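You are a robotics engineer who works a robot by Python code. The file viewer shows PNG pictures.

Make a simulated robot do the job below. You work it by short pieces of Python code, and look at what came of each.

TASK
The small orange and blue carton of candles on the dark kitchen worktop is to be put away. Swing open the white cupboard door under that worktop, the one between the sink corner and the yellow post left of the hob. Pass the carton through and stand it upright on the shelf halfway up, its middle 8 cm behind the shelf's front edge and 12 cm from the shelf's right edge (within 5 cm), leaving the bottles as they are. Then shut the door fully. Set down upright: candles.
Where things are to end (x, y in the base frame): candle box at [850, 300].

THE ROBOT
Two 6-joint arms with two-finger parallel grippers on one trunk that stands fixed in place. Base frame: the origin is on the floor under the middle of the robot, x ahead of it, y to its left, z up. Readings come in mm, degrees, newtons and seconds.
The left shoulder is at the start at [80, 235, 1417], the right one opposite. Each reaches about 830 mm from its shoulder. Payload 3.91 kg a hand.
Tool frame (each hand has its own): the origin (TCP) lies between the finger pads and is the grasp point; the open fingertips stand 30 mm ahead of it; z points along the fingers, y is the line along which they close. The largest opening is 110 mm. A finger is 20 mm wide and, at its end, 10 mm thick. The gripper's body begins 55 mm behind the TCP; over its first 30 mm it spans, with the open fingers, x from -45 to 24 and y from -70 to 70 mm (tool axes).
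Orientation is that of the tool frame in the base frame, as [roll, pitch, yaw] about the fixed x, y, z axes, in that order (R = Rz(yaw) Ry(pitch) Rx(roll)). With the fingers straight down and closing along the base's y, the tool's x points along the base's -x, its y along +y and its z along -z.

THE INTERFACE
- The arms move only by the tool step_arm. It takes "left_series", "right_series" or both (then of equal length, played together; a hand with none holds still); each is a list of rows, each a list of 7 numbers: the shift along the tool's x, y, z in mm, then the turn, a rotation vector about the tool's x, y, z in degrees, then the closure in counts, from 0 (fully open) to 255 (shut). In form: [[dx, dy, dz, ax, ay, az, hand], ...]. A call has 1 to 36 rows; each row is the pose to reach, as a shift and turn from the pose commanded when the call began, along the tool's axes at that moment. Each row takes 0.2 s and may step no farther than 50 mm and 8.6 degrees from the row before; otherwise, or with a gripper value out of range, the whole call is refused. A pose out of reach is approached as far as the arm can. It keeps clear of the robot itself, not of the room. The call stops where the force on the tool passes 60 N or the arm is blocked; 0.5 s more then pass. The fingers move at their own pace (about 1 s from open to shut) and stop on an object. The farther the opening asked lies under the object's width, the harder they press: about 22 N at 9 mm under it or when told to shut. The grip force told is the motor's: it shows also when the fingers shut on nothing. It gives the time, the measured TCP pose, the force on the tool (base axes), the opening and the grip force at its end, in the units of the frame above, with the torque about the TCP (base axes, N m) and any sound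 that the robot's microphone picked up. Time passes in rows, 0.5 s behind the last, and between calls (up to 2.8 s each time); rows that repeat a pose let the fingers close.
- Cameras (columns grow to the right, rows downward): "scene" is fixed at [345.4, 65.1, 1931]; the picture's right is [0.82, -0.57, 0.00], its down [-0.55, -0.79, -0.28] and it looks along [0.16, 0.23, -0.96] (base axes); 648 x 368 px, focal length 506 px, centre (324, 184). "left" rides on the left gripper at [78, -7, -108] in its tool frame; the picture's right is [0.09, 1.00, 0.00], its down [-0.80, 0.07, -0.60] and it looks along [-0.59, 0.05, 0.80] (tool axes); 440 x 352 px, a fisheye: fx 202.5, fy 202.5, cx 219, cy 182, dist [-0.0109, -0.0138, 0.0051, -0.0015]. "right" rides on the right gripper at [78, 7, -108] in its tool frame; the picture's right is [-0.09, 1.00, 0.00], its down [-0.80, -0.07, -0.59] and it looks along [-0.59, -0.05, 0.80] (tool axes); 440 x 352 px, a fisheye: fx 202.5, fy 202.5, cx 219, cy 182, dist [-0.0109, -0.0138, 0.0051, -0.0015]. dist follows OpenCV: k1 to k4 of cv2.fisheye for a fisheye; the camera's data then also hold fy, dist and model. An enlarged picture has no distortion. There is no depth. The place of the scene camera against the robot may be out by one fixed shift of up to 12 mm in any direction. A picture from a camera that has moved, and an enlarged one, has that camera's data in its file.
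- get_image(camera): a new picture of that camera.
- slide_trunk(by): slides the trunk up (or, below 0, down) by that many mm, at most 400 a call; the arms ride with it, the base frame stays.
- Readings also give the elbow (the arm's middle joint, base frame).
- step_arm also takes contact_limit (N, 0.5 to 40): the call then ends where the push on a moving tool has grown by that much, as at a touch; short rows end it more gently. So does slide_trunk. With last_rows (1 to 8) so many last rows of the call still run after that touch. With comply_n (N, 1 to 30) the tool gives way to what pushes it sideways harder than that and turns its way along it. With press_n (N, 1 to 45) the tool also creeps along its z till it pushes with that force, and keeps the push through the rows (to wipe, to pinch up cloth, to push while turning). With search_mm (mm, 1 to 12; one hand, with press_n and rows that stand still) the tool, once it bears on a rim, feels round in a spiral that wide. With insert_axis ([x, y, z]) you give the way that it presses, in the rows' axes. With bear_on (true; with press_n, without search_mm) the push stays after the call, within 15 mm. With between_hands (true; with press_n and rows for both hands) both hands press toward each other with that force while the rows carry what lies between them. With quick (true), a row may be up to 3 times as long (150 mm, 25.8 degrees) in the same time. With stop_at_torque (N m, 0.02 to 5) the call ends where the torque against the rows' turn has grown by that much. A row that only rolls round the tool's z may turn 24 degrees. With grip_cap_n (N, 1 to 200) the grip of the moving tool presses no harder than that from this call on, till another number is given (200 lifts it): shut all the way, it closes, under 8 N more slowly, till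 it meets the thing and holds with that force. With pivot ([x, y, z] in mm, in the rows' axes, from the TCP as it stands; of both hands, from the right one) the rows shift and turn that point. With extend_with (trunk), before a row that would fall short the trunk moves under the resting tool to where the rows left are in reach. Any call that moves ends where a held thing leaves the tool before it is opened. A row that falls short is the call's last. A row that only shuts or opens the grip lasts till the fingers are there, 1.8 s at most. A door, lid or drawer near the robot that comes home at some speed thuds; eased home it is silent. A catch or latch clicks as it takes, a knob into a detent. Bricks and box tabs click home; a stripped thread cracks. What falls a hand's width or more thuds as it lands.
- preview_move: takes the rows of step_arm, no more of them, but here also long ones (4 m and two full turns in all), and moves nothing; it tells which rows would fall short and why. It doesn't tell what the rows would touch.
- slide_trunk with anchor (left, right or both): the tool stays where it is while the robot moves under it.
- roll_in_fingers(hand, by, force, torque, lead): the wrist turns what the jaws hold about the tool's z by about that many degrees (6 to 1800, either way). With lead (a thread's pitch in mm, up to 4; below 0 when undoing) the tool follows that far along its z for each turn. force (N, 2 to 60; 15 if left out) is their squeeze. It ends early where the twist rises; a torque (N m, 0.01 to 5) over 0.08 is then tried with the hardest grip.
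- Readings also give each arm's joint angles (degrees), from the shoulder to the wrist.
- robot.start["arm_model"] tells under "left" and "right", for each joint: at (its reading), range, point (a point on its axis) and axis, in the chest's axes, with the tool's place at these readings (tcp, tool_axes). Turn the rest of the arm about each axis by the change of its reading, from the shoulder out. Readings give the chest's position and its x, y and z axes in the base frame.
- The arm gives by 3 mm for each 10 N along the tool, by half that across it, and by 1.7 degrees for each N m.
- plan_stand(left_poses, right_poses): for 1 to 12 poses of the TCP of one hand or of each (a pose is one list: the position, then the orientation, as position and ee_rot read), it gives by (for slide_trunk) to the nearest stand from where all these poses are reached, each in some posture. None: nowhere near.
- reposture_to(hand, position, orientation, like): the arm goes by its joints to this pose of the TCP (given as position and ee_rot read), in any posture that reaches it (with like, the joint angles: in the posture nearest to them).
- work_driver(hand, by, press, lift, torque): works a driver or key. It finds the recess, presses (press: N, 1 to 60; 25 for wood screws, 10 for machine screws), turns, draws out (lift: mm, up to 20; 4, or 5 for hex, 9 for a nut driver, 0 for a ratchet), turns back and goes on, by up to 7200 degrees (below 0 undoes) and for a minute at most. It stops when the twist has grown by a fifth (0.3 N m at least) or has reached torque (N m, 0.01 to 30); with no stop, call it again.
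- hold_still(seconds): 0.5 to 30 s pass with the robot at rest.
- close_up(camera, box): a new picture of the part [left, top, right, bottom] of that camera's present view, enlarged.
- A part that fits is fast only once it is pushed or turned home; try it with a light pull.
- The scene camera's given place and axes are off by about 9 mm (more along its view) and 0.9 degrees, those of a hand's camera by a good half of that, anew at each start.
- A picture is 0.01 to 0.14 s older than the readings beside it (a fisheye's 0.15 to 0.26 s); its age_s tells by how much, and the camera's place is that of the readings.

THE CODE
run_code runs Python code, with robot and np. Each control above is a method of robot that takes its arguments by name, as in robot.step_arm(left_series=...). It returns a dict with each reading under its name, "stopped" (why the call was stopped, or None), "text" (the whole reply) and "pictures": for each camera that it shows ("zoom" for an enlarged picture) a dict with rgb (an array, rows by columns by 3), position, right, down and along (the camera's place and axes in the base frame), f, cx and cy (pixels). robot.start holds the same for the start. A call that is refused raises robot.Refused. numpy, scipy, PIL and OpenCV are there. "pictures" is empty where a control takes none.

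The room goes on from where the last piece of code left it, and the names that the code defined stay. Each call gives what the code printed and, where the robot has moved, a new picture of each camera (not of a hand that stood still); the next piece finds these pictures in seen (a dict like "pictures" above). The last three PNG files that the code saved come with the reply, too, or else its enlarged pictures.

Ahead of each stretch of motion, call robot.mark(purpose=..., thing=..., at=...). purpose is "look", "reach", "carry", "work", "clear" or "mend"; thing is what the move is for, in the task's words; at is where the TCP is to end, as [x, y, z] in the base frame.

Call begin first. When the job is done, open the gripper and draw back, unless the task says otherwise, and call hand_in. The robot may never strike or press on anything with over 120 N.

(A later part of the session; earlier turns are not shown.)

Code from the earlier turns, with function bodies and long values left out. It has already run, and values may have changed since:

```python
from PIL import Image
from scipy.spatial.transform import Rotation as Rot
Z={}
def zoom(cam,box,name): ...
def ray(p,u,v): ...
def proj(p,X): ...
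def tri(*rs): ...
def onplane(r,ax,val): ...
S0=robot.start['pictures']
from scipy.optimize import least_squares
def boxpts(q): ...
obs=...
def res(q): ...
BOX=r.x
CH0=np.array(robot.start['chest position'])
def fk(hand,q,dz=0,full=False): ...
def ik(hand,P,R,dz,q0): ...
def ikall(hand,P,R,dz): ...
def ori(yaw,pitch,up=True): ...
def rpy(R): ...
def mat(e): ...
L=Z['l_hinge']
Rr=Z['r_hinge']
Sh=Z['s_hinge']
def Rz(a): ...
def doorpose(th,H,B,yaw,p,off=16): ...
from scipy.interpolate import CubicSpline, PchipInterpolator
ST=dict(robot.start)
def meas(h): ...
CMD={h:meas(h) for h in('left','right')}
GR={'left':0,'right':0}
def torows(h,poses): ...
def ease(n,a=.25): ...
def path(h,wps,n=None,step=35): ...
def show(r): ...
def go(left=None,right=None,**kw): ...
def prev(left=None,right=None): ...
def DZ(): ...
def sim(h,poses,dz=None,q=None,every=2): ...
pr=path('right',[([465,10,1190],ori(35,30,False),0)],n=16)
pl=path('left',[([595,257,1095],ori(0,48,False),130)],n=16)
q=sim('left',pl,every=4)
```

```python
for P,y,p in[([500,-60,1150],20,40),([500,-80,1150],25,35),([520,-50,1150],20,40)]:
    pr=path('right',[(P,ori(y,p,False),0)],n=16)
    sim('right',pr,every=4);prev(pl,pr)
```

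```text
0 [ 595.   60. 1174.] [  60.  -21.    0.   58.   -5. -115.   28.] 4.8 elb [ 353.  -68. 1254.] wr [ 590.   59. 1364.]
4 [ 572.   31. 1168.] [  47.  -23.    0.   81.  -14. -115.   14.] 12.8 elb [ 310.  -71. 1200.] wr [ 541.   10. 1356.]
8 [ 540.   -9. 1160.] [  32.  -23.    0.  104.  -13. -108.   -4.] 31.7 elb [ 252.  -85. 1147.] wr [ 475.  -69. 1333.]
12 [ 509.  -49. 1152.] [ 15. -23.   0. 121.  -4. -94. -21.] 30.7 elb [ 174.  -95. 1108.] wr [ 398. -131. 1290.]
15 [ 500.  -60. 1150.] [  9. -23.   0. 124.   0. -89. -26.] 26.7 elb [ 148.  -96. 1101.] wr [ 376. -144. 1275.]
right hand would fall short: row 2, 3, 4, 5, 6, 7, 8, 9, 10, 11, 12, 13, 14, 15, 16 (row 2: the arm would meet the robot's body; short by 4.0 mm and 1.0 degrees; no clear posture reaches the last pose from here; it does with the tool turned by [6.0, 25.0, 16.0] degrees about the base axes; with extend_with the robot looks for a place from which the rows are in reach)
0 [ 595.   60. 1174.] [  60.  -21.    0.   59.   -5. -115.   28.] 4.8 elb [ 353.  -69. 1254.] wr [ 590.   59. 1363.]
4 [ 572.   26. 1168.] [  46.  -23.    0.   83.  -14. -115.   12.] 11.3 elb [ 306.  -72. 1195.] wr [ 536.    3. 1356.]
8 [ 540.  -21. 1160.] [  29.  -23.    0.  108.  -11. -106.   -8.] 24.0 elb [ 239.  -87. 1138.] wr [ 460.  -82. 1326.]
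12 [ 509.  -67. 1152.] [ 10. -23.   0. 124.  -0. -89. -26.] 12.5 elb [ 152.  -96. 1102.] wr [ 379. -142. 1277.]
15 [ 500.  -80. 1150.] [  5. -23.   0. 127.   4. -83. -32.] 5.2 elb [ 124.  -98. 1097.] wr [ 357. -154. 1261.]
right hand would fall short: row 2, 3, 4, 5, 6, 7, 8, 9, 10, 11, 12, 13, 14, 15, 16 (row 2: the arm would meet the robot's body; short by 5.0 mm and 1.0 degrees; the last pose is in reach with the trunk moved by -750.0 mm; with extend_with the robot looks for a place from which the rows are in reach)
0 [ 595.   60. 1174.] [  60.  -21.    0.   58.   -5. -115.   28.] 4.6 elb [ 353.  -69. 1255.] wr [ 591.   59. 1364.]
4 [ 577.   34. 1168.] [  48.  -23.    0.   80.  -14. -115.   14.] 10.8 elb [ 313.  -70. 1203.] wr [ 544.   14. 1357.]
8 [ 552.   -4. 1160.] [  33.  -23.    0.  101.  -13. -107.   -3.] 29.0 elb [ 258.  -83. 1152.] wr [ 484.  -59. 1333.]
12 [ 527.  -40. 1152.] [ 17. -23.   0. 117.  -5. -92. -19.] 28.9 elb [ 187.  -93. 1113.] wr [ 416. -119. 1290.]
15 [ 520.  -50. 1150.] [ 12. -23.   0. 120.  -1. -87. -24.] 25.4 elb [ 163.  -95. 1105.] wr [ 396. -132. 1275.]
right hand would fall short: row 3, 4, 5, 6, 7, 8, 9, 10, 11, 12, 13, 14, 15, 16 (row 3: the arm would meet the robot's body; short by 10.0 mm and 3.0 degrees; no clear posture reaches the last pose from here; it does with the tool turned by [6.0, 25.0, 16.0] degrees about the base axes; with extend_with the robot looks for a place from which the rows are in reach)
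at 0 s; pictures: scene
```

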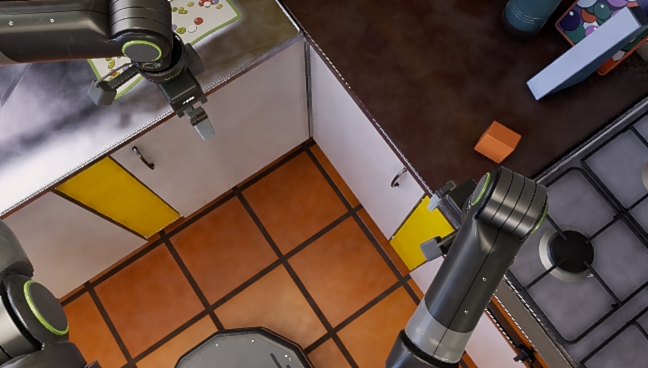

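```python
def jpath(h,q1,n,g):
    q0=np.array(ST[h+'_joint angles']);dz=DZ();p0,R0=fk(h,q0,dz);dp=CMD[h][0]-p0;dR=R0.T@CMD[h][1]
    out=[]
    for s in ease(n):
        p,R=fk(h,q0+s*(np.array(q1)-q0),dz);out.append((p+dp,Rot.from_matrix(R@dR).as_matrix(),GR[h]+s*(g-GR[h])))
    return out
q1,e=ik('right',np.array([500,-130,1150.]),ori(28,38,False),0,[10,-10,0,120,0,-85,-20]);print(q1,e)
pr=jpath('right',q1,16,0)
sim('right',pr,every=3);prev(pl,pr)
```

```text
[  8.402  -7.446   0.    127.323  14.567 -87.986 -22.104] 6.595874568942758e-13
0 [ 597.   60. 1173.] [  60.  -20.    0.   58.   -4. -115.   28.] 3.1 elb [ 354.  -70. 1255.] wr [ 592.   57. 1363.]
3 [ 602.   38. 1153.] [  52.  -18.    0.   70.   -1. -111.   20.] 0.0 elb [ 337.  -90. 1215.] wr [ 579.    8. 1342.]
6 [ 597.   -7. 1132.] [  39.  -15.    0.   87.    3. -104.    7.] 0.0 elb [ 297. -122. 1160.] wr [ 541.  -66. 1308.]
9 [ 571.  -60. 1126.] [ 26. -12.   0. 104.   8. -97.  -5.] 0.0 elb [ 241. -151. 1114.] wr [ 478. -133. 1281.]
12 [ 527. -110. 1138.] [ 13.  -9.   0. 121.  12. -91. -18.] 0.0 elb [ 176. -176. 1084.] wr [ 401. -183. 1268.]
15 [ 504. -127. 1147.] [  8.  -8.   0. 127.  14. -88. -22.] 0.0 elb [ 148. -185. 1076.] wr [ 367. -199. 1266.]
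every row is in reach
at 0 s; pictures: scene
```

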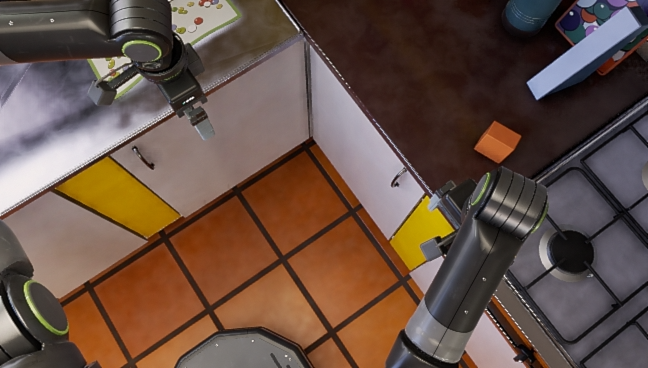

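```python
def slide(by,**kw):
    r=robot.slide_trunk(by=by,**kw);show(r)
    for h in CMD: CMD[h]=meas(h)
    return r
robot.mark(purpose='reach',thing='white cupboard door',at=[595,257,795])
r=go(pl,pr); PA=r['pictures']
if r['stopped'] is None:
    c=proj(PA['left'],[854,167,950]);print(c)
    zoom('left',[int(c[0]-45),int(c[1]-45),int(c[0]+45),int(c[1]+45)],'l_boxA')
    c=proj(PA['left'],[700,257,730]);print(c)
    zoom('left',[int(c[0]-40),max(0,int(c[1]-40)),int(c[0]+40),max(0,int(c[1]-40))+80],'l_handleA')
    slide(-300)
```

```text
clock: 4.6
left_position: [591.1, 257.4, 1097.6]
left_ee_rot: [179.7, 41.9, 179.9]
left_contact_force: [-0.3, 0.4, -0.3]
left_torque: [0.02, 0.01, 0.02]
left_width: 53.5
left_gripper_force: 0.1
left_joint angles: [17.8, 9.5, 0.0, 107.2, 6.0, -82.3, 6.8]
left_elbow: [210.5, 287.2, 1092.4]
right_position: [503.2, -128.3, 1149.3]
right_ee_rot: [179.6, 51.7, -152.3]
right_contact_force: [1.0, 1.1, -0.3]
right_torque: [0.0, 0.0, -0.02]
right_width: 109.9
right_gripper_force: 0.1
right_joint angles: [8.4, -8.0, 0.0, 127.5, 14.1, -88.4, -22.3]
right_elbow: [149.1, -186.4, 1077.2]
left joints allow a turn about the tool's z of: [170.0, -160.0]
right joints allow a turn about the tool's z of: [190.0, -150.0]
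trunk travel left (down, up): [-912.0, 28.0]
chest position: [4.1, 0.5, 1416.0]
chest axes: [[1.0, 0.0, -0.0033], [0.0, 1.0, -0.0004], [0.0033, 0.0004, 1.0]]
Traceback (most recent call last):
  File "code12", line 9, in <module>
    c=proj(PA['left'],[854,167,950]);print(c)
           ~~^^^^^^^^
KeyError: 'left'
at 5 s; pictures: scene, right, left
```

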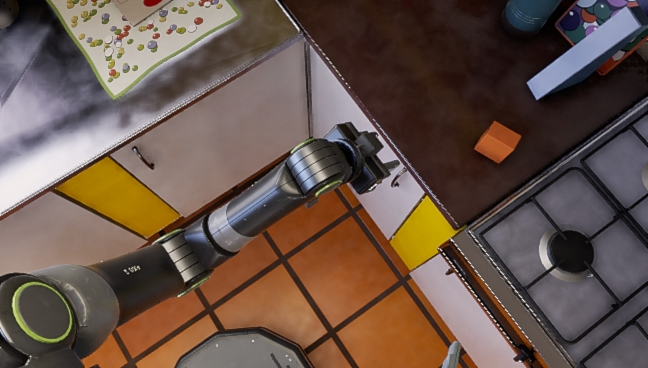

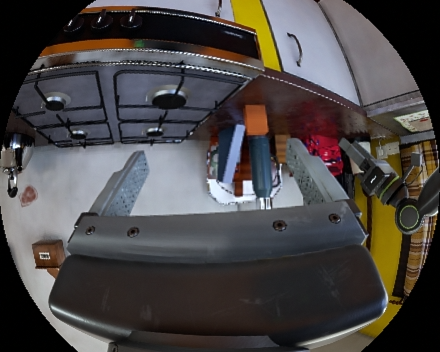

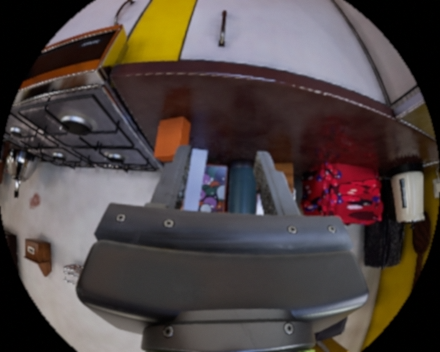

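```python
PA=dict(seen)
def zoom(cam,box,name,save=True):
    p=robot.close_up(camera=cam,box=[int(b) for b in box])['pictures']['zoom']; Z[name]=p
    if save: Image.fromarray(p['rgb']).save(name+'.png')
    return p
def pair(a,b,name):
    Image.fromarray(np.hstack([Z[a]['rgb'],Z[b]['rgb']])).save(name+'.png')
zoom('left',[135,105,210,180],'l_boxA',0);zoom('right',[225,90,290,155],'r_boxA',0);pair('l_boxA','r_boxA','boxA')
zoom('left',[175,0,250,75],'l_hA',0);zoom('right',[260,20,325,85],'r_hA',0);pair('l_hA','r_hA','hA')
zoom('left',[170,135,320,225],'l_oA',0);zoom('right',[195,100,315,215],'r_oA',0);pair('l_oA','r_oA','oA')
```

```text
at 5 s; pictures: boxA.png, hA.png, oA.png
```

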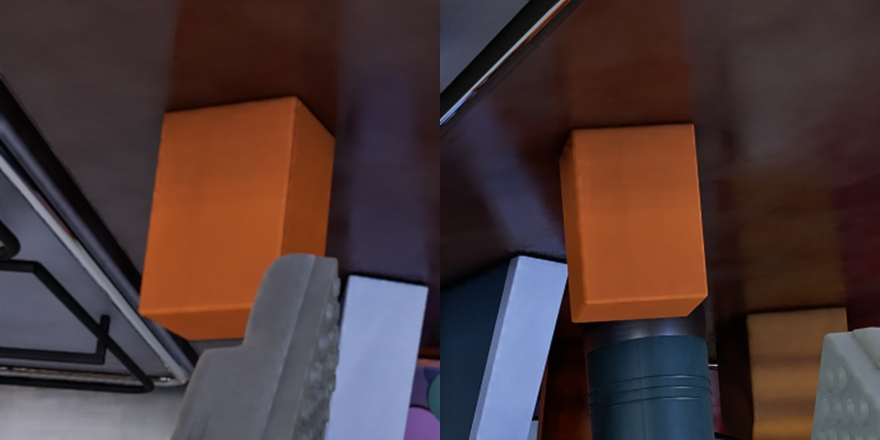

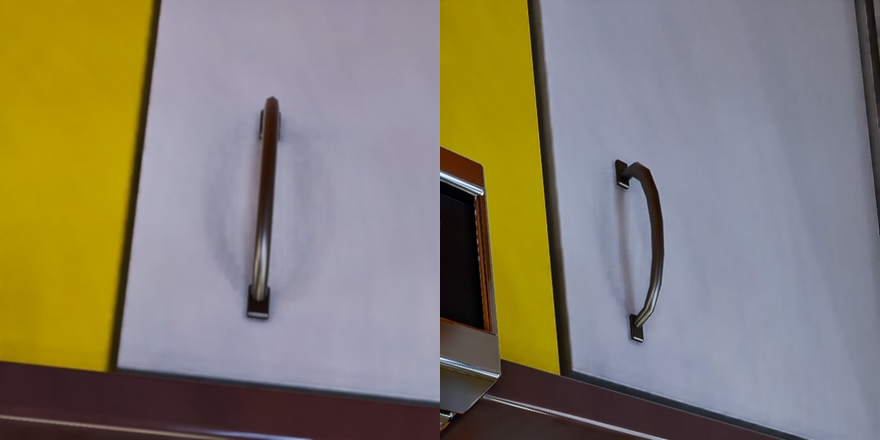

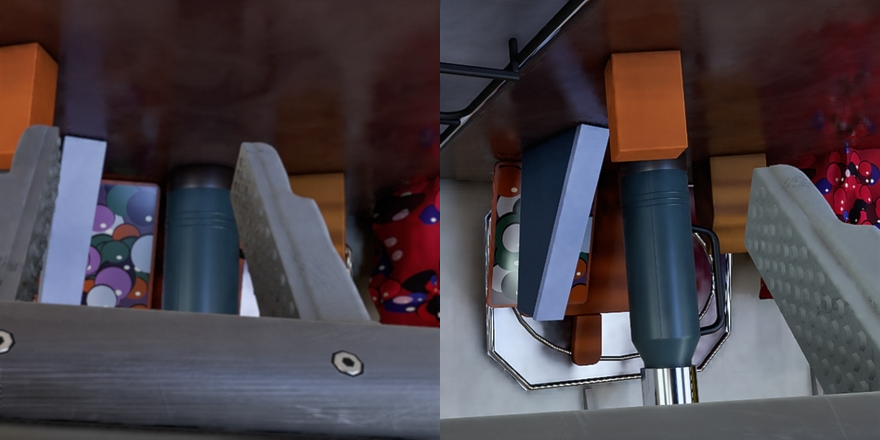

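```python
print('top foot',tri(ray(Z['l_hA'],258,301),ray(Z['r_hA'],637-440,327)),tri(ray(Z['l_hA'],258,301),ray(Z['r_hA'],637-440,327),ray(Z['s_handle'],299,129),ray(Z['r_handle'],220,301)))
print('low foot',tri(ray(Z['l_hA'],270,125),ray(Z['r_hA'],622-440,173)),tri(ray(Z['l_hA'],270,125),ray(Z['r_hA'],622-440,173),ray(Z['s_handle'],259,206),ray(Z['r_handle'],152,229)))
print('apex',onplane(ray(Z['r_hA'],657-440,228),1,256))
print('door tr',tri(ray(Z['l_hA'],118,367),ray(Z['r_hA'],572-440,370)))
obs+=[('l_boxA','fr0',163,113),('l_boxA','fl0',297,95),('l_boxA','bl0',336,137),('l_boxA','fr1',139,315),('r_boxA','fr0',572-440,129),('r_boxA','fl0',694-440,123),('r_boxA','fr1',584-440,303),('r_boxA','fl1',709-440,294),('r_boxA','br1',572-440,323),('r_boxA','bl1',689-440,316)]
r=least_squares(res,BOX);BOX=r.x;print(r.x,np.degrees(r.x[3]),r.fun.round(0))
robot.mark(purpose='reach',thing='white cupboard door',at=[591,257,797])
slide(-300)
p=robot.get_image(camera='left')['pictures']['left'];c=proj(p,[700,257,730]);print(c)
zoom('left',[c[0]-70,c[1]-70,c[0]+70,c[1]+70],'l_hB',0)
p=robot.get_image(camera='right')['pictures']['right'];c=proj(p,[700,257,730]);print(c)
zoom('right',[c[0]-40,c[1]-40,c[0]+40,c[1]+40],'r_hB',0);pair('l_hB','r_hB','hB')
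```

```text
top foot (array([708.6, 253.8, 811.2]), [5.0, 5.0]) (array([706.3, 252. , 811.9]), [6.5, 3.9, 0.9, 3.8])
low foot (array([710.6, 254.5, 683.8]), [5.4, 5.4]) (array([707.5, 252.7, 685.6]), [7.3, 3.9, 1.1, 4.3])
apex [682. 256. 747.]
door tr (array([712.7, 185.1, 858. ]), [4.4, 4.4])
[847.809 167.559 918.022   0.389  59.682  34.426  84.195] 22.278063435364515 [-2. -1. -1. -3. -6. -2. -3. -3. -3. -2. -3. -4.  8.  7.  9.  7. -6. -8. -5. -8. -3. -5. -8. -6. -3.  5. -4.  4. -2.  2. -5.  4. -3.  2. -5.  2.]
clock: 8.8
left_position: [590.0, 255.7, 797.5]
left_ee_rot: [179.9, 42.0, 179.9]
left_contact_force: [-0.7, 0.4, -0.8]
left_torque: [0.02, 0.0, 0.0]
left_width: 53.5
left_gripper_force: 0.0
left_joint angles: [17.8, 9.5, 0.0, 107.1, 6.0, -82.2, 6.7]
left_elbow: [213.4, 287.1, 795.5]
right_position: [502.1, -127.3, 849.7]
right_ee_rot: [179.8, 51.8, -152.2]
right_contact_force: [0.4, 1.0, -0.4]
right_torque: [0.0, 0.0, -0.01]
right_width: 109.9
right_gripper_force: 0.0
right_joint angles: [8.5, -8.0, 0.0, 127.5, 14.1, -88.5, -22.2]
right_elbow: [149.1, -183.7, 779.3]
trunk travel left (down, up): [-612.0, 328.0]
chest position: [3.6, 1.1, 1116.9]
chest axes: [[1.0, 0.0, -0.0031], [0.0, 1.0, -0.0005], [0.0031, 0.0005, 1.0]]
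[216.984 145.869]
[316.055 133.311]
at 9 s; pictures: scene, right, left, hB.png
```

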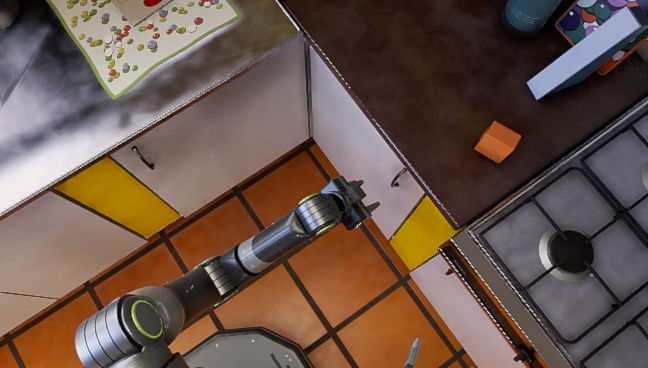

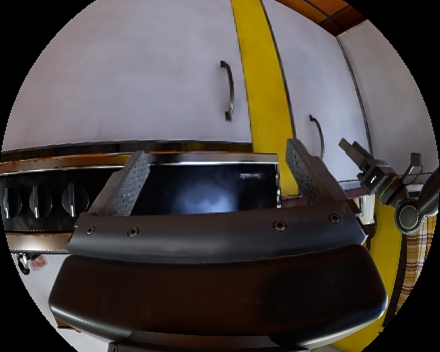

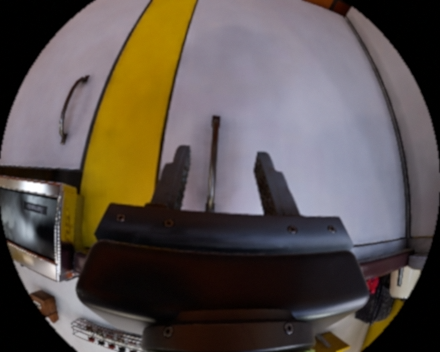

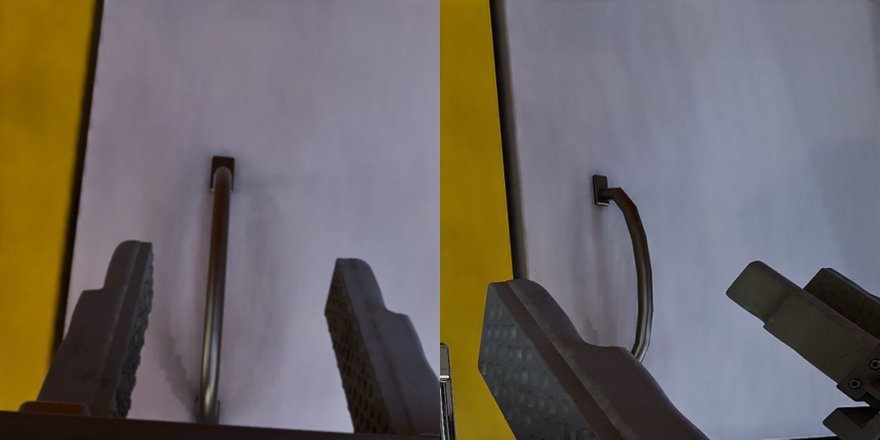

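```python
PB=dict(seen);PLB,RLB=meas('left')
zoom('scene',[335,165,415,225],'s_tipB')
zoom('right',[328,125,378,175],'r_tipB',0);zoom('left',[165,125,285,215],'l_tipB',0);pair('l_tipB','r_tipB','tipB')
for sy in(-1,1):
  for sx in(1,-1):
    for yy in(26.75,36.75):
        X=PLB+RLB@[sx*10,sy*yy,30];print(sx,sy*yy,[proj(Z[n],X).round(0) for n in('l_tipB','r_tipB','s_tipB')])
print('low foot',tri(ray(Z['l_hB'],223,174),ray(Z['r_hB'],601-440,190)),tri(ray(Z['l_hB'],223,174),ray(Z['l_hA'],270,125)),tri(ray(Z['r_hB'],601-440,190),ray(Z['r_hA'],622-440,173)))
```

```text
1 -26.75 [array([ 74., 128.]), array([118., 181.]), array([315., 258.])]
1 -36.75 [array([ 27., 124.]), array([103., 179.]), array([330., 279.])]
-1 -26.75 [array([ 76., 207.]), array([ 83., 223.]), array([349., 228.])]
-1 -36.75 [array([ 32., 204.]), array([ 68., 223.]), array([365., 249.])]
1 26.75 [array([320., 148.]), array([195., 188.]), array([233., 149.])]
1 36.75 [array([365., 152.]), array([208., 189.]), array([218., 128.])]
-1 26.75 [array([304., 224.]), array([158., 228.]), array([267., 118.])]
-1 36.75 [array([345., 228.]), array([172., 229.]), array([251.,  98.])]
low foot (array([707.2, 254.2, 688.2]), [2.4, 2.4]) (array([715.2, 254.1, 686.6]), [0.2, 0.2]) (array([700.9, 247.9, 688.6]), [0.2, 0.2])
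at 9 s; pictures: s_tipB.png, tipB.png
```

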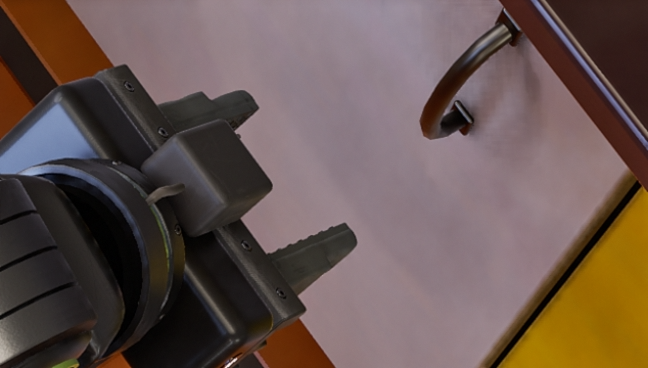

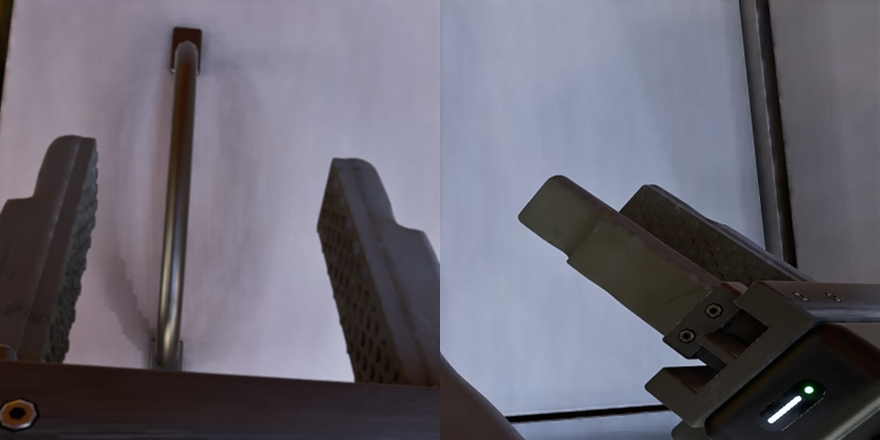

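```python
CE={c:np.zeros(6) for c in 'slr'}
def cor(p,e):
    A=np.c_[p['right'],p['down'],p['along']];q=dict(p);B=A@Rot.from_rotvec(np.radians(e[3:])).as_matrix()
    q['position']=np.array(p['position'])+A@e[:3];q['right'],q['down'],q['along']=B.T;return q
def C(n): return cor(Z[n],CE[n[0]])
known=[('l_tipB',PLB+RLB@[9,-26.75,30],96,138),('l_tipB',PLB+RLB@[9,26.75,30],333,158),('l_tipB',PLB+RLB@[-9,26.75,30],317,229),
('r_tipB',PLB+RLB@[9,-32,30],113,175),('r_tipB',PLB+RLB@[-9,-34,30],77,217),('r_tipB',PLB+RLB@[9,26.75,30],204,184),
('s_tipB',PLB+RLB@[-9,-26.75,30],345,222),('s_tipB',PLB+RLB@[-9,26.75,30],259,108)]
pts={'top':[('l_hA',258,301),('r_hA',197,327),('s_handle',299,129),('r_handle',220,301),('s_tipB',509,27)],
'low':[('l_hA',270,125),('r_hA',182,173),('s_handle',259,206),('r_handle',152,229),('l_hB',223,174),('r_hB',161,190),('l_tipB',186,51)],
'dtr':[('l_hA',118,367),('r_hA',132,370)]}
def BA():
    global BOX
    names=list(pts)
    x0=np.r_[np.zeros(18),BOX,np.concatenate([tri(*[ray(Z[n],u,v) for n,u,v in pts[k]])[0] for k in names])]
    def f(x):
        E={c:x[6*i:6*i+6] for i,c in enumerate('slr')};cam={};out=[]
        def e(n,X,u,v):
            if n not in cam: cam[n]=cor(Z[n],E[n[0]])
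            p=cam[n];d=np.linalg.norm(X-p['position'])
            out.append((proj(p,X)-[u,v])/p['f']*d/(0.6+d*.0015))
        for n,X,u,v in known: e(n,X,u,v)
        P=boxpts(x[18:25])
        for n,k,u,v in obs: e(n,P[k],u,v)
        for i,k in enumerate(names):
            for n,u,v in pts[k]: e(n,x[25+3*i:28+3*i],u,v)
        out.append(E['s']/[6,6,9,.55,.55,.55]);out.append(E['l']/[2.5,2.5,4,.3,.3,.3]);out.append(E['r']/[2.5,2.5,4,.3,.3,.3])
        return np.concatenate(out)
    r=least_squares(f,x0,x_scale='jac');x=r.x
    for i,c in enumerate('slr'): CE[c]=x[6*i:6*i+6]
    BOX=x[18:25];print(CE,'rms',np.sqrt(np.mean(r.fun**2)));print('box',BOX,np.degrees(BOX[3]))
    return {k:x[25+3*i:28+3*i].round(1) for i,k in enumerate(names)}
X=BA();print(X)
hy=(X['top'][1]+X['low'][1])/2
for uv in[(178,195),(190,210),(200,245),(205,285),(204,325),(199,350)]: print(onplane(ray(C('r_hB'),*uv),1,hy))
print(onplane(ray(C('r_hA'),217,228),1,hy),onplane(ray(C('s_handle'),235,199),1,hy),onplane(ray(C('r_handle'),192,218),1,hy))
dx=X['dtr'][0]
print('hinge edge',[onplane(ray(C('l_hinge'),*uv),0,dx) for uv in[(145,108),(175,245),(214,385)]],[onplane(ray(C('r_tipB'),*uv),0,dx) for uv in[(300,0),(325,245)]],onplane(ray(C('s_hinge'),325,66),0,dx))
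zoom('left',[370,170,440,270],'l_hingeB')
```

```text
{'s': array([-0.774,  1.039, 10.724, -0.17 ,  0.146, -0.084]), 'l': array([-3.349,  0.28 , -7.868,  0.214, -0.271, -0.051]), 'r': array([ 2.139,  1.147,  3.381, -0.038, -0.203, -0.138])} rms 0.5494941978351117
box [841.522 163.285 921.004   0.39   59.133  33.145  84.219] 22.368346410560374
{'top': array([704. , 247.7, 814.9]), 'low': array([705.1, 248.5, 689.4]), 'dtr': array([707.1, 179.4, 862.2])}
[692.4 248.1 697.7]
[685.2 248.1 710. ]
[680.7 248.1 733.7]
[679.8 248.1 759.1]
[682.8 248.1 783.5]
[687.6 248.1 798.4]
[679.9 248.1 756.4] [678.4 248.1 754.9] [681.2 248.1 754.2]
hinge edge [array([707.1, 639.5, 155.1]), array([707.1, 631.8, 598.7]), array([707.1, 635.3, 842.6])] [array([707.1, 641.6, 592.4]), array([707.1, 641.5, 760.3])] [707.1 638.2 815.7]
at 9 s; pictures: l_hingeB.png
```

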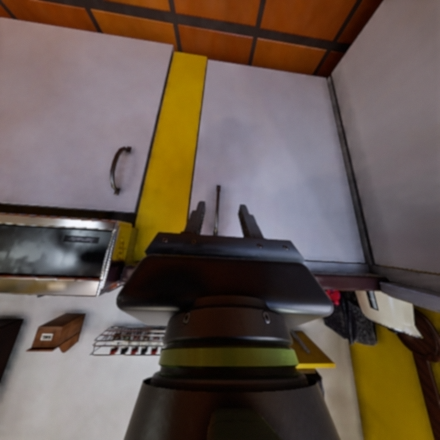

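```python
H=np.array([709.,638.]);B=np.array([680,249,756.]);PIT=48
P,R=doorpose(0,H,B,0,PIT,off=13)
robot.mark(purpose='reach',thing='white cupboard door',at=P.round().tolist())
r=go(path('left',[(P,R,150)],n=7))
zoom('left',[175,105,285,215],'l_hC',0);zoom('right',[295,105,360,170],'r_hC',0);pair('l_hC','r_hC','hC')
zoom('scene',[355,150,435,210],'s_hC')
```

```text
clock: 10.6
left_position: [672.0, 247.6, 766.1]
left_ee_rot: [-179.8, 42.0, -179.7]
left_contact_force: [0.8, 0.2, 0.2]
left_torque: [-0.01, -0.01, 0.02]
left_width: 46.3
left_gripper_force: 0.1
left_joint angles: [27.5, 8.7, 0.0, 85.1, 5.5, -69.7, 6.5]
left_elbow: [266.0, 274.1, 820.6]
right_position: [502.9, -127.4, 848.0]
right_ee_rot: [179.7, 51.7, -152.3]
right_contact_force: [0.3, -0.1, 0.5]
right_torque: [0.01, 0.01, 0.0]
right_width: 109.9
right_gripper_force: 0.0
right_joint angles: [8.5, -8.0, 0.0, 127.5, 14.2, -88.4, -22.2]
right_elbow: [149.1, -183.7, 779.3]
left joints allow a turn about the tool's z of: [170.0, -160.0]
trunk travel left (down, up): [-612.0, 328.0]
chest position: [3.9, 1.9, 1116.4]
chest axes: [[1.0, 0.0, -0.0037], [0.0, 1.0, -0.0005], [0.0037, 0.0005, 1.0]]
at 11 s; pictures: scene, left, hC.png, s_hC.png
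```

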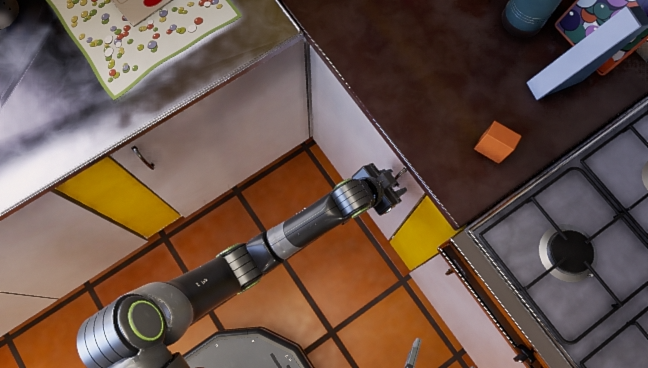

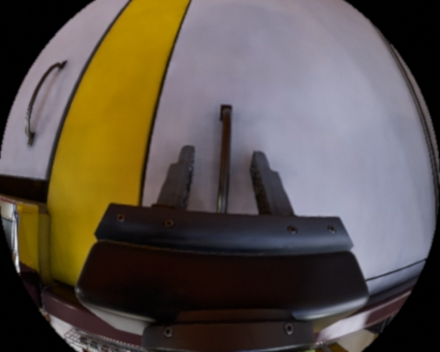

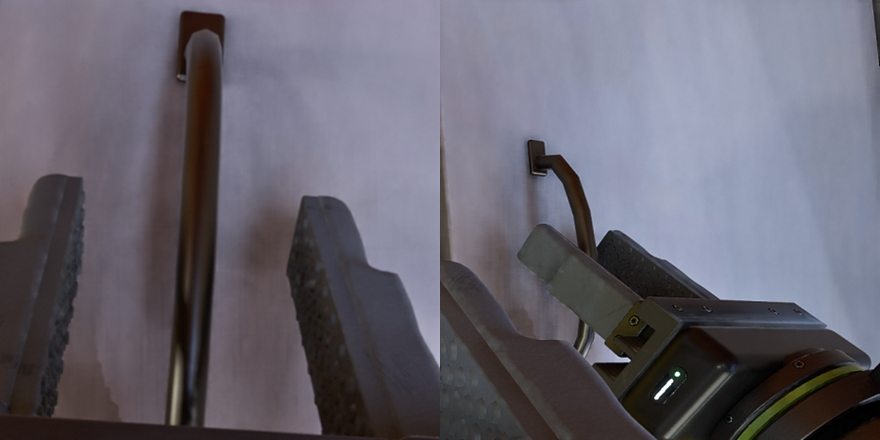

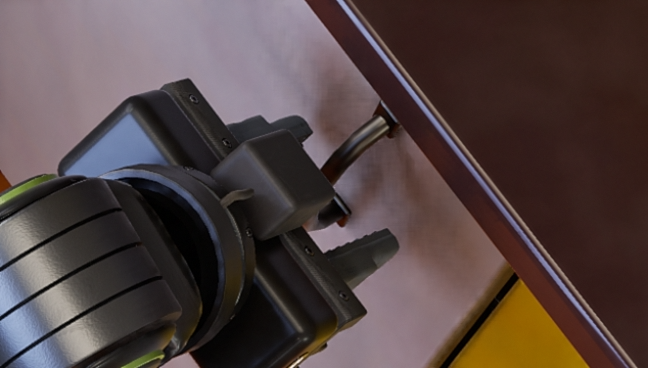

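```python
Pm,Rm=meas('left')
b=onplane(ray(C('r_hC'),148,250),1,250);print(b,Rm.T@(b-Pm))
B=np.array([680,251,756.])
P,R=doorpose(0,H,B,0,PIT,off=13)
robot.mark(purpose='reach',thing='white cupboard door',at=P.round().tolist())
r=go([(P,R,200),(P,R,255)])
```

```text
[682.7 250.  748.9] [ 3.548  2.414 19.942]
clock: 11.9
left_position: [672.2, 250.1, 764.3]
left_ee_rot: [-179.8, 41.8, -179.9]
left_contact_force: [0.1, -1.2, -0.6]
left_torque: [0.09, -0.02, -0.02]
left_width: 8.4
left_gripper_force: 22.2
left_joint angles: [27.4, 8.9, 0.0, 85.1, 5.7, -69.7, 6.4]
left_elbow: [263.1, 277.2, 820.3]
right_position: [503.0, -127.8, 847.9]
right_ee_rot: [179.5, 51.6, -152.3]
right_contact_force: [-0.6, 0.4, -0.5]
right_torque: [-0.01, -0.01, -0.01]
right_width: 109.9
right_gripper_force: 0.0
right_joint angles: [8.5, -7.9, 0.0, 127.5, 14.2, -88.4, -22.2]
right_elbow: [149.1, -183.7, 779.3]
left joints allow a turn about the tool's z of: [170.0, -160.0]
trunk travel left (down, up): [-612.0, 328.0]
chest position: [4.0, 1.6, 1116.4]
chest axes: [[1.0, -0.0002, -0.0038], [0.0002, 1.0, -0.0002], [0.0038, 0.0002, 1.0]]
at 12 s; pictures: scene, left
```

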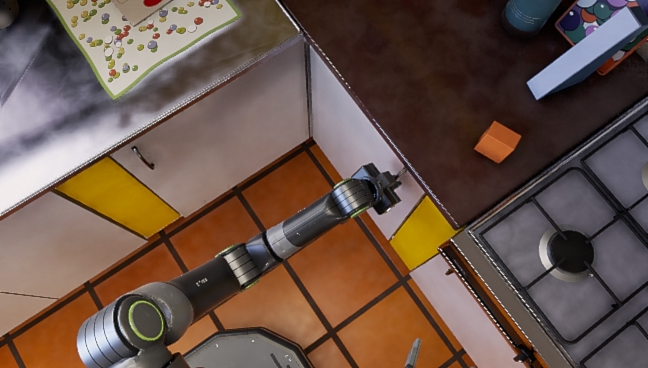

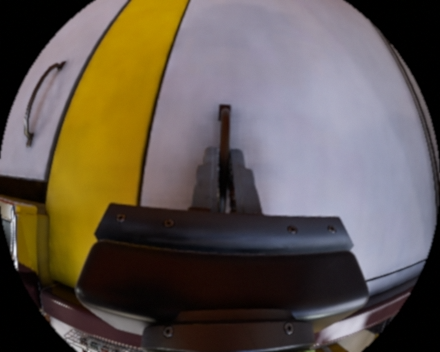

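```python
H=np.array([714.,635.]);B=np.array([681.3,251,754.5]);OFF=15;KY=.46
def arc(t0,t1,n,a=.3):
    return [(*doorpose(t,H,B,-KY*t,PIT,OFF),255) for t in t0+(t1-t0)*ease(n,a)]
LOG=[]
def logdoor(th):
    Pm,Rm=meas('left');b=Pm+OFF*Rm[:,2];F=np.array(ST['left_contact_force'])
    rad=Rz(-th)@[0,-1,0];tan=Rz(-th)@[-1,0,0]
    LOG.append((th,b,F));print('bar',b,'dev radial',(Pm-CMD['left'][0])@rad,'F radial',F@rad,'F tang',F@tan)
logdoor(0)
p=arc(0,18,12)
robot.mark(purpose='work',thing='white cupboard door',at=doorpose(62,H,B,-KY*62,PIT,OFF)[0].round().tolist())
r=go(p);logdoor(18)
zoom('scene',[290,20,440,230],'s_d18')
```

```text
bar [682.198 250.065 753.118] dev radial 0.9000000000000057 F radial 1.2 F tang -0.1
clock: 14.6
left_position: [554.0, 277.6, 764.8]
left_ee_rot: [-179.9, 41.9, 171.5]
left_contact_force: [-3.8, -10.3, 0.3]
left_torque: [0.04, -0.05, -0.18]
left_width: 8.4
left_gripper_force: 22.1
left_joint angles: [9.7, 16.1, 0.0, 109.1, 18.4, -75.6, -0.1]
left_elbow: [163.4, 331.0, 787.6]
right_position: [503.9, -128.8, 849.7]
right_ee_rot: [179.5, 51.6, -152.3]
right_contact_force: [0.6, -0.8, -0.3]
right_torque: [-0.02, 0.0, -0.01]
right_width: 109.9
right_gripper_force: 0.1
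right_joint angles: [8.5, -7.9, 0.0, 127.3, 14.2, -88.3, -22.2]
right_elbow: [149.1, -183.7, 779.3]
left joints allow a turn about the tool's z of: [170.0, -170.0]
trunk travel left (down, up): [-612.0, 328.0]
chest position: [2.2, -0.4, 1116.1]
chest axes: [[1.0, 0.0, -0.0026], [0.0, 1.0, 0.0006], [0.0026, -0.0006, 1.0]]
bar [563.904 276.093 753.635] dev radial 3.6557436453651193 F radial 10.970146696464884 F tang 0.4311397198596247
at 15 s; pictures: scene, left, s_d18.png
```

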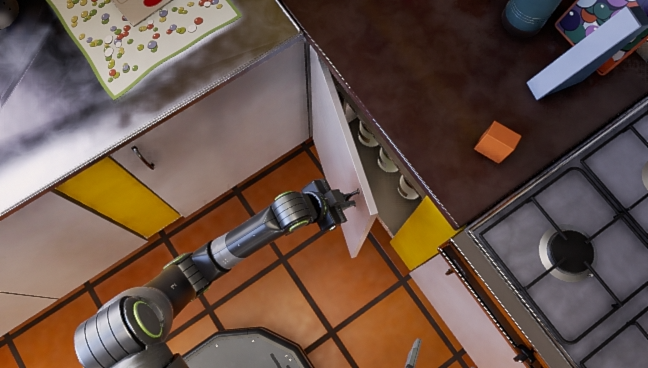

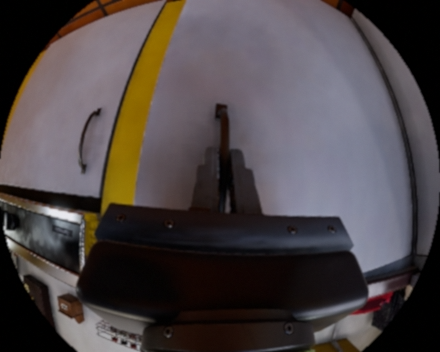

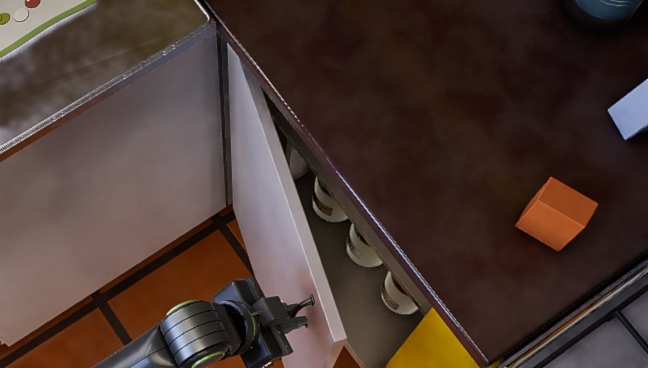

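```python
H=np.array([705.5,637.]);B=np.array([681.3,250,754.5])
r=go(arc(18,42,11));logdoor(42)
zoom('scene',[200,20,440,200],'s_d42')
```

```text
clock: 17.2
left_position: [418.4, 369.3, 764.3]
left_ee_rot: [-179.9, 41.9, 160.4]
left_contact_force: [-3.6, -4.1, -0.3]
left_torque: [0.12, -0.01, -0.11]
left_width: 8.4
left_gripper_force: 21.6
left_joint angles: [-15.2, 47.6, 0.0, 121.4, 46.8, -54.9, -0.6]
left_elbow: [20.5, 492.5, 884.1]
right_position: [503.2, -126.8, 850.3]
right_ee_rot: [179.6, 51.7, -152.2]
right_contact_force: [0.4, 0.5, -1.0]
right_torque: [-0.01, -0.01, 0.01]
right_width: 109.9
right_gripper_force: 0.0
right_joint angles: [8.7, -7.7, 0.0, 127.0, 14.3, -88.2, -22.0]
right_elbow: [150.6, -185.9, 778.0]
left joints allow a turn about the tool's z of: [170.0, -170.0]
trunk travel left (down, up): [-612.0, 328.0]
chest position: [2.7, 0.7, 1116.5]
chest axes: [[1.0, 0.0, -0.0022], [0.0, 1.0, -0.0013], [0.0022, 0.0013, 1.0]]
bar [427.828 365.915 753.135] dev radial 0.17717610760397917 F radial 5.455763967349206 F tang -0.06811411435269926
at 17 s; pictures: scene, left, s_d42.png
```

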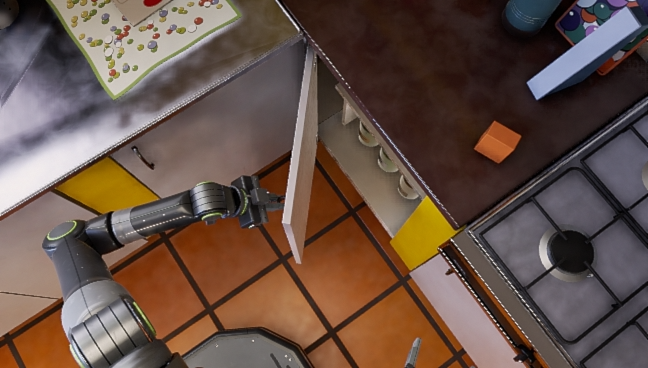

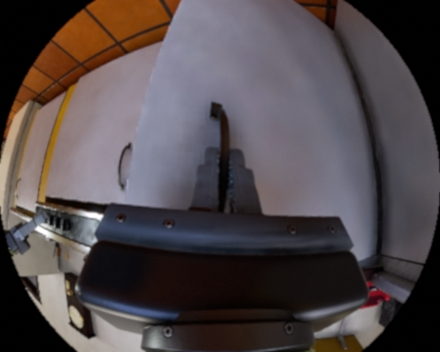

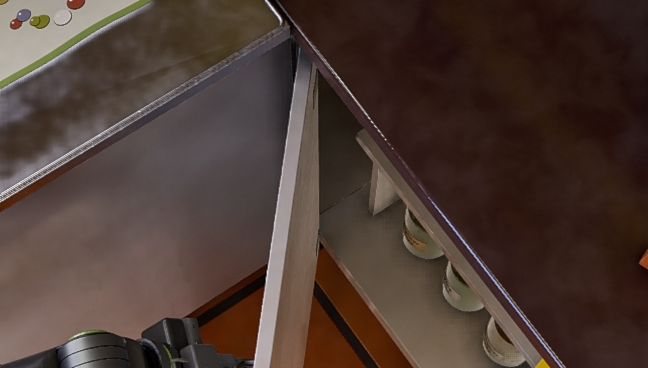

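```python
Z['s0']=S0['scene']
print('sink edge',onplane(ray(C('s_hinge'),300,35),2,921),onplane(ray(C('s_hinge'),50,190),2,921),onplane(ray(C('s0'),0,215),2,921),[onplane(ray(C('l_hinge'),*uv),2,921) for uv in[(222,415),(352,0)]],[onplane(ray(C('l_sinkh'),*uv),2,921) for uv in[(312,0),(182,440)]])
print('wt',onplane(ray(C('s_handle'),245,0),2,921),onplane(ray(C('s_handle'),445,262),2,921))
sim('left',arc(42,62,10),every=1);prev(arc(42,62,10))
zoom('scene',[30,130,310,290],'s_arm')
```

```text
sink edge [672.1 620.8 921. ] [420.9 618.  921. ] [-60.9 621.9 921. ] [array([669.3, 619.6, 921. ]), array([362.6, 621. , 921. ])] [array([147.4, 616.2, 921. ]), array([307.9, 617.8, 921. ])]
wt [684.4 286.3 921. ] [682.7 155.2 921. ]
0 [417. 371. 766.] [-16.  49.   0. 122.  47. -54.   0.] 0.0 elb [ 14. 496. 891.] wr [292. 412. 909.]
1 [410. 378. 766.] [-18.  51.   0. 122.  49. -51.  -0.] 0.0 elb [  8. 505. 905.] wr [286. 420. 909.]
2 [400. 391. 766.] [-21.  55.   0. 121.  52. -47.  -2.] 0.0 elb [ -1. 520. 928.] wr [276. 435. 909.]
3 [388. 406. 766.] [-24.  60.   0. 120.  57. -41.  -4.] 0.0 elb [ -9. 535. 957.] wr [265. 453. 909.]
4 [376. 422. 766.] [-28.  65.   0. 118.  63. -35.  -8.] 0.0 elb [-14. 548. 986.] wr [255. 471. 909.]
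5 [366. 438. 766.] [-31.  69.   0. 116.  70. -29. -14.] 0.0 elb [ -16.  557. 1014.] wr [246. 491. 909.]
6 [356. 455. 766.] [-35.  73.   0. 114.  81. -24. -23.] 0.0 elb [ -16.  565. 1040.] wr [238. 510. 909.]
7 [349. 470. 766.] [-37.  76.   0. 112.  92. -21. -34.] 0.0 elb [ -14.  569. 1059.] wr [231. 527. 909.]
8 [345. 478. 766.] [-39.  78.   0. 110. 100. -20. -42.] 0.0 elb [ -12.  571. 1068.] wr [228. 537. 909.]
9 [344. 481. 766.] [-39.  78.   0. 110. 103. -20. -45.] 0.0 elb [ -12.  572. 1071.] wr [227. 540. 909.]
every row is in reach
at 17 s; pictures: scene, s_arm.png
```

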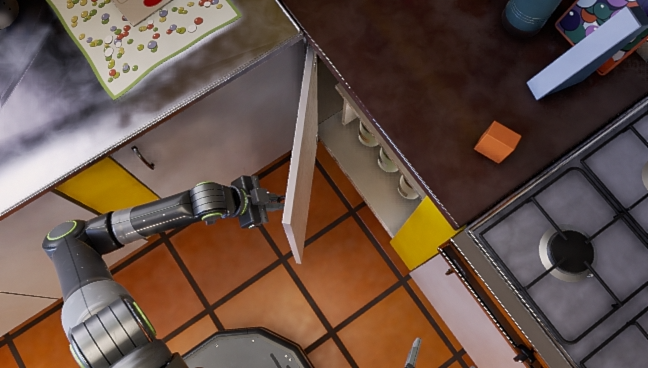

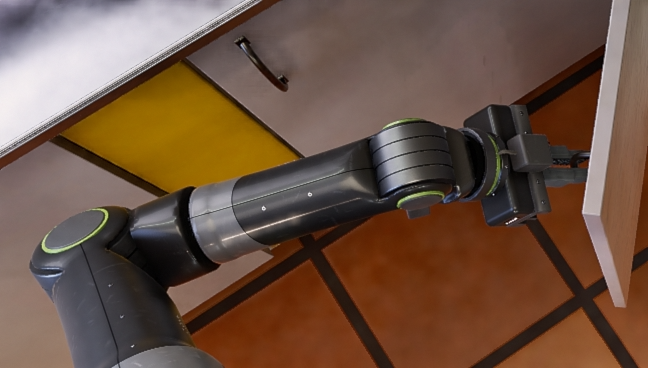

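```python
H=np.array([705.,637.5])
r=go(arc(42,62,11));logdoor(62)
zoom('scene',[30,60,310,220],'s_arm2')
zoom('left',[175,105,285,215],'l_hD',0);zoom('right',[260,20,400,190],'r_inD',0);pair('l_hD','r_inD','hD')
```

```text
clock: 19.7
left_position: [341.6, 480.3, 765.0]
left_ee_rot: [-179.9, 42.0, 151.4]
left_contact_force: [-5.3, -3.5, -0.9]
left_torque: [0.05, -0.14, -0.09]
left_width: 8.4
left_gripper_force: 22.5
left_joint angles: [-38.4, 77.7, 0.0, 109.3, 102.4, -20.5, -45.1]
left_elbow: [-13.9, 569.7, 1063.9]
right_position: [502.8, -126.9, 850.0]
right_ee_rot: [179.6, 51.7, -152.2]
right_contact_force: [0.2, -0.2, -1.0]
right_torque: [-0.01, 0.01, -0.01]
right_width: 109.9
right_gripper_force: 0.0
right_joint angles: [8.7, -7.5, 0.0, 126.9, 14.5, -88.0, -21.9]
right_elbow: [150.6, -190.7, 776.5]
left joints allow a turn about the tool's z of: [130.0, -210.0]
trunk travel left (down, up): [-612.0, 328.0]
chest position: [0.3, 2.7, 1116.3]
chest axes: [[1.0, 0.0001, -0.0013], [-0.0001, 1.0, -0.0017], [0.0013, 0.0017, 1.0]]
bar [350.4   475.472 753.853] dev radial 1.6272378762416182 F radial 6.322772711902931 F tang -0.6021172922410223
at 20 s; pictures: scene, left, s_arm2.png, hD.png
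```

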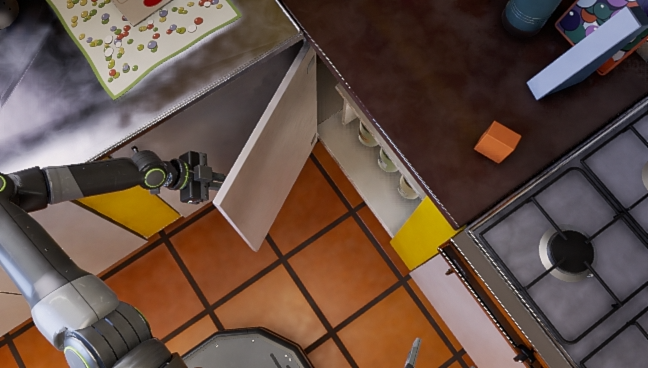

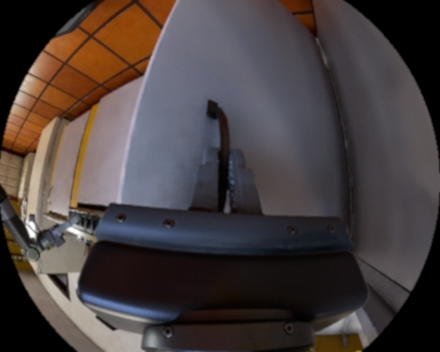

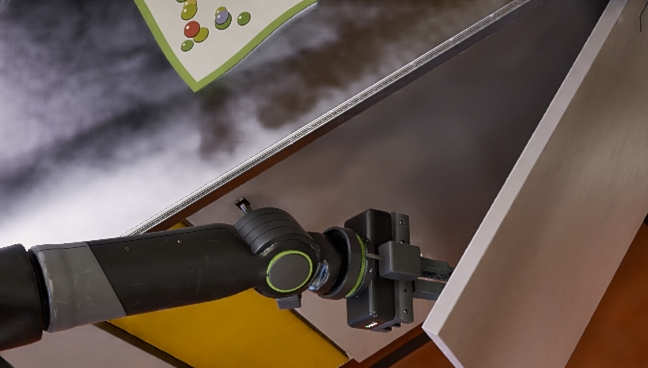

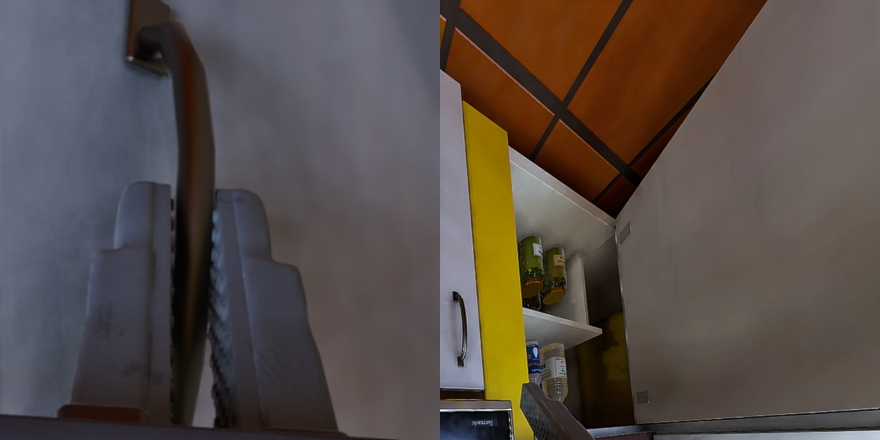

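```python
QOPEN=list(ST['left_joint angles']);POPEN,ROPEN=CMD['left']
zoom('scene',[320,65,440,215],'s_inD');zoom('right',[285,75,345,150],'r_inD2')
yawb=np.degrees(BOX[3]);RG=ori(yawb,28,False);eb=Rz(yawb)@[1,0,0]
PG=np.array([BOX[0],BOX[1],BOX[2]+62])-8*eb
rad=Rz(-62)@[0,-1,0]
P1=POPEN+2*rad-3*ROPEN[:,2];P2=POPEN+2*rad-30*ROPEN[:,2]
PRE=PG-95*eb+[0,0,25]
wp=[(P2,ROPEN,200),(P2+[-3,0,60],ROPEN,200),([335,478,925],ori(-26,48,False),190),([430,400,965],ori(-15,42,False),130),([620,190,1010],ori(15,30,False),30),(PRE,RG,20)]
p=path('left',wp,n=30);sim('left',p);prev(p);print(PG,PRE)
```

```text
0 [341. 482. 767.] [-40.  80.   0. 110. 106. -18. -47.] 0.0 elb [ -11.  573. 1079.] wr [224. 541. 910.]
2 [328. 488. 779.] [-48.  88.   0. 111. 136. -11. -73.] 0.0 elb [   8.  579. 1128.] wr [211. 547. 922.]
4 [322. 490. 810.] [-51.  95.   0. 112. 164.  -9. -96.] 21.9 elb [  36.  581. 1160.] wr [220. 547. 938.]
6 [321. 489. 864.] [-48. 100.   0. 110. 164. -14. -90.] 64.5 elb [  63.  579. 1179.] wr [253. 552. 961.]
8 [335. 478. 925.] [-42. 107.   0. 107. 164. -23. -79.] 99.8 elb [  94.  573. 1206.] wr [ 304.  557. 1006.]
10 [376. 446. 949.] [-24. 107.   0. 129.  60. -29.  38.] 77.5 elb [  98.  572. 1211.] wr [ 312.  438. 1068.]
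12 [430. 400. 965.] [-19. 107.   0. 133.  44. -30.  61.] 25.7 elb [  98.  571. 1213.] wr [ 307.  413. 1088.]
14 [473. 353. 979.] [  7.  73.   0. 137.  50. -68.  42.] 0.0 elb [ 125.  568. 1017.] wr [ 322.  372. 1101.]
16 [514. 302. 993.] [  25.   39.    0.  137.   30. -101.   31.] 0.0 elb [238. 443. 881.] wr [ 355.  302. 1106.]
18 [ 555.  252. 1003.] [  33.   12.    0.  132.    0. -108.   15.] 0.0 elb [295. 292. 841.] wr [ 392.  230. 1108.]
20 [ 599.  206. 1009.] [  37.   -4.    0.  122.  -21. -100.    9.] 0.0 elb [307. 191. 848.] wr [ 435.  168. 1108.]
22 [ 650.  171. 1010.] [ 42. -10.   0. 108. -31. -90.  14.] 0.0 elb [320. 150. 869.] wr [ 486.  119. 1105.]
24 [ 695.  146. 1010.] [ 48. -11.   0.  95. -35. -85.  22.] 0.0 elb [340. 139. 892.] wr [ 533.   87. 1102.]
26 [ 728.  132. 1009.] [ 52. -10.   0.  85. -37. -81.  27.] 0.0 elb [356. 137. 912.] wr [ 567.   68. 1100.]
28 [ 744.  125. 1008.] [ 54. -10.   0.  79. -37. -79.  31.] 0.0 elb [365. 136. 924.] wr [ 584.   59. 1099.]
29 [ 746.  124. 1008.] [ 55. -10.   0.  78. -37. -79.  31.] 0.0 elb [366. 136. 926.] wr [ 586.   58. 1099.]
left hand would fall short: row 4, 5, 6, 7, 8, 9, 10, 11, 12, 13, 14, 15, 16, 17, 18, 19, 20, 21, 22, 23, 24, 25, 26, 27, 28, 29, 30 (row 4: joint 4 at its end (1 is at the shoulder); short by 3.0 mm and 0.0 degrees; another posture of the arm reaches the last pose; with extend_with the robot looks for a place from which the rows are in reach)
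[834.124 160.241 983.004] [ 746.272  124.087 1008.004]
at 20 s; pictures: scene, s_inD.png, r_inD2.png
```

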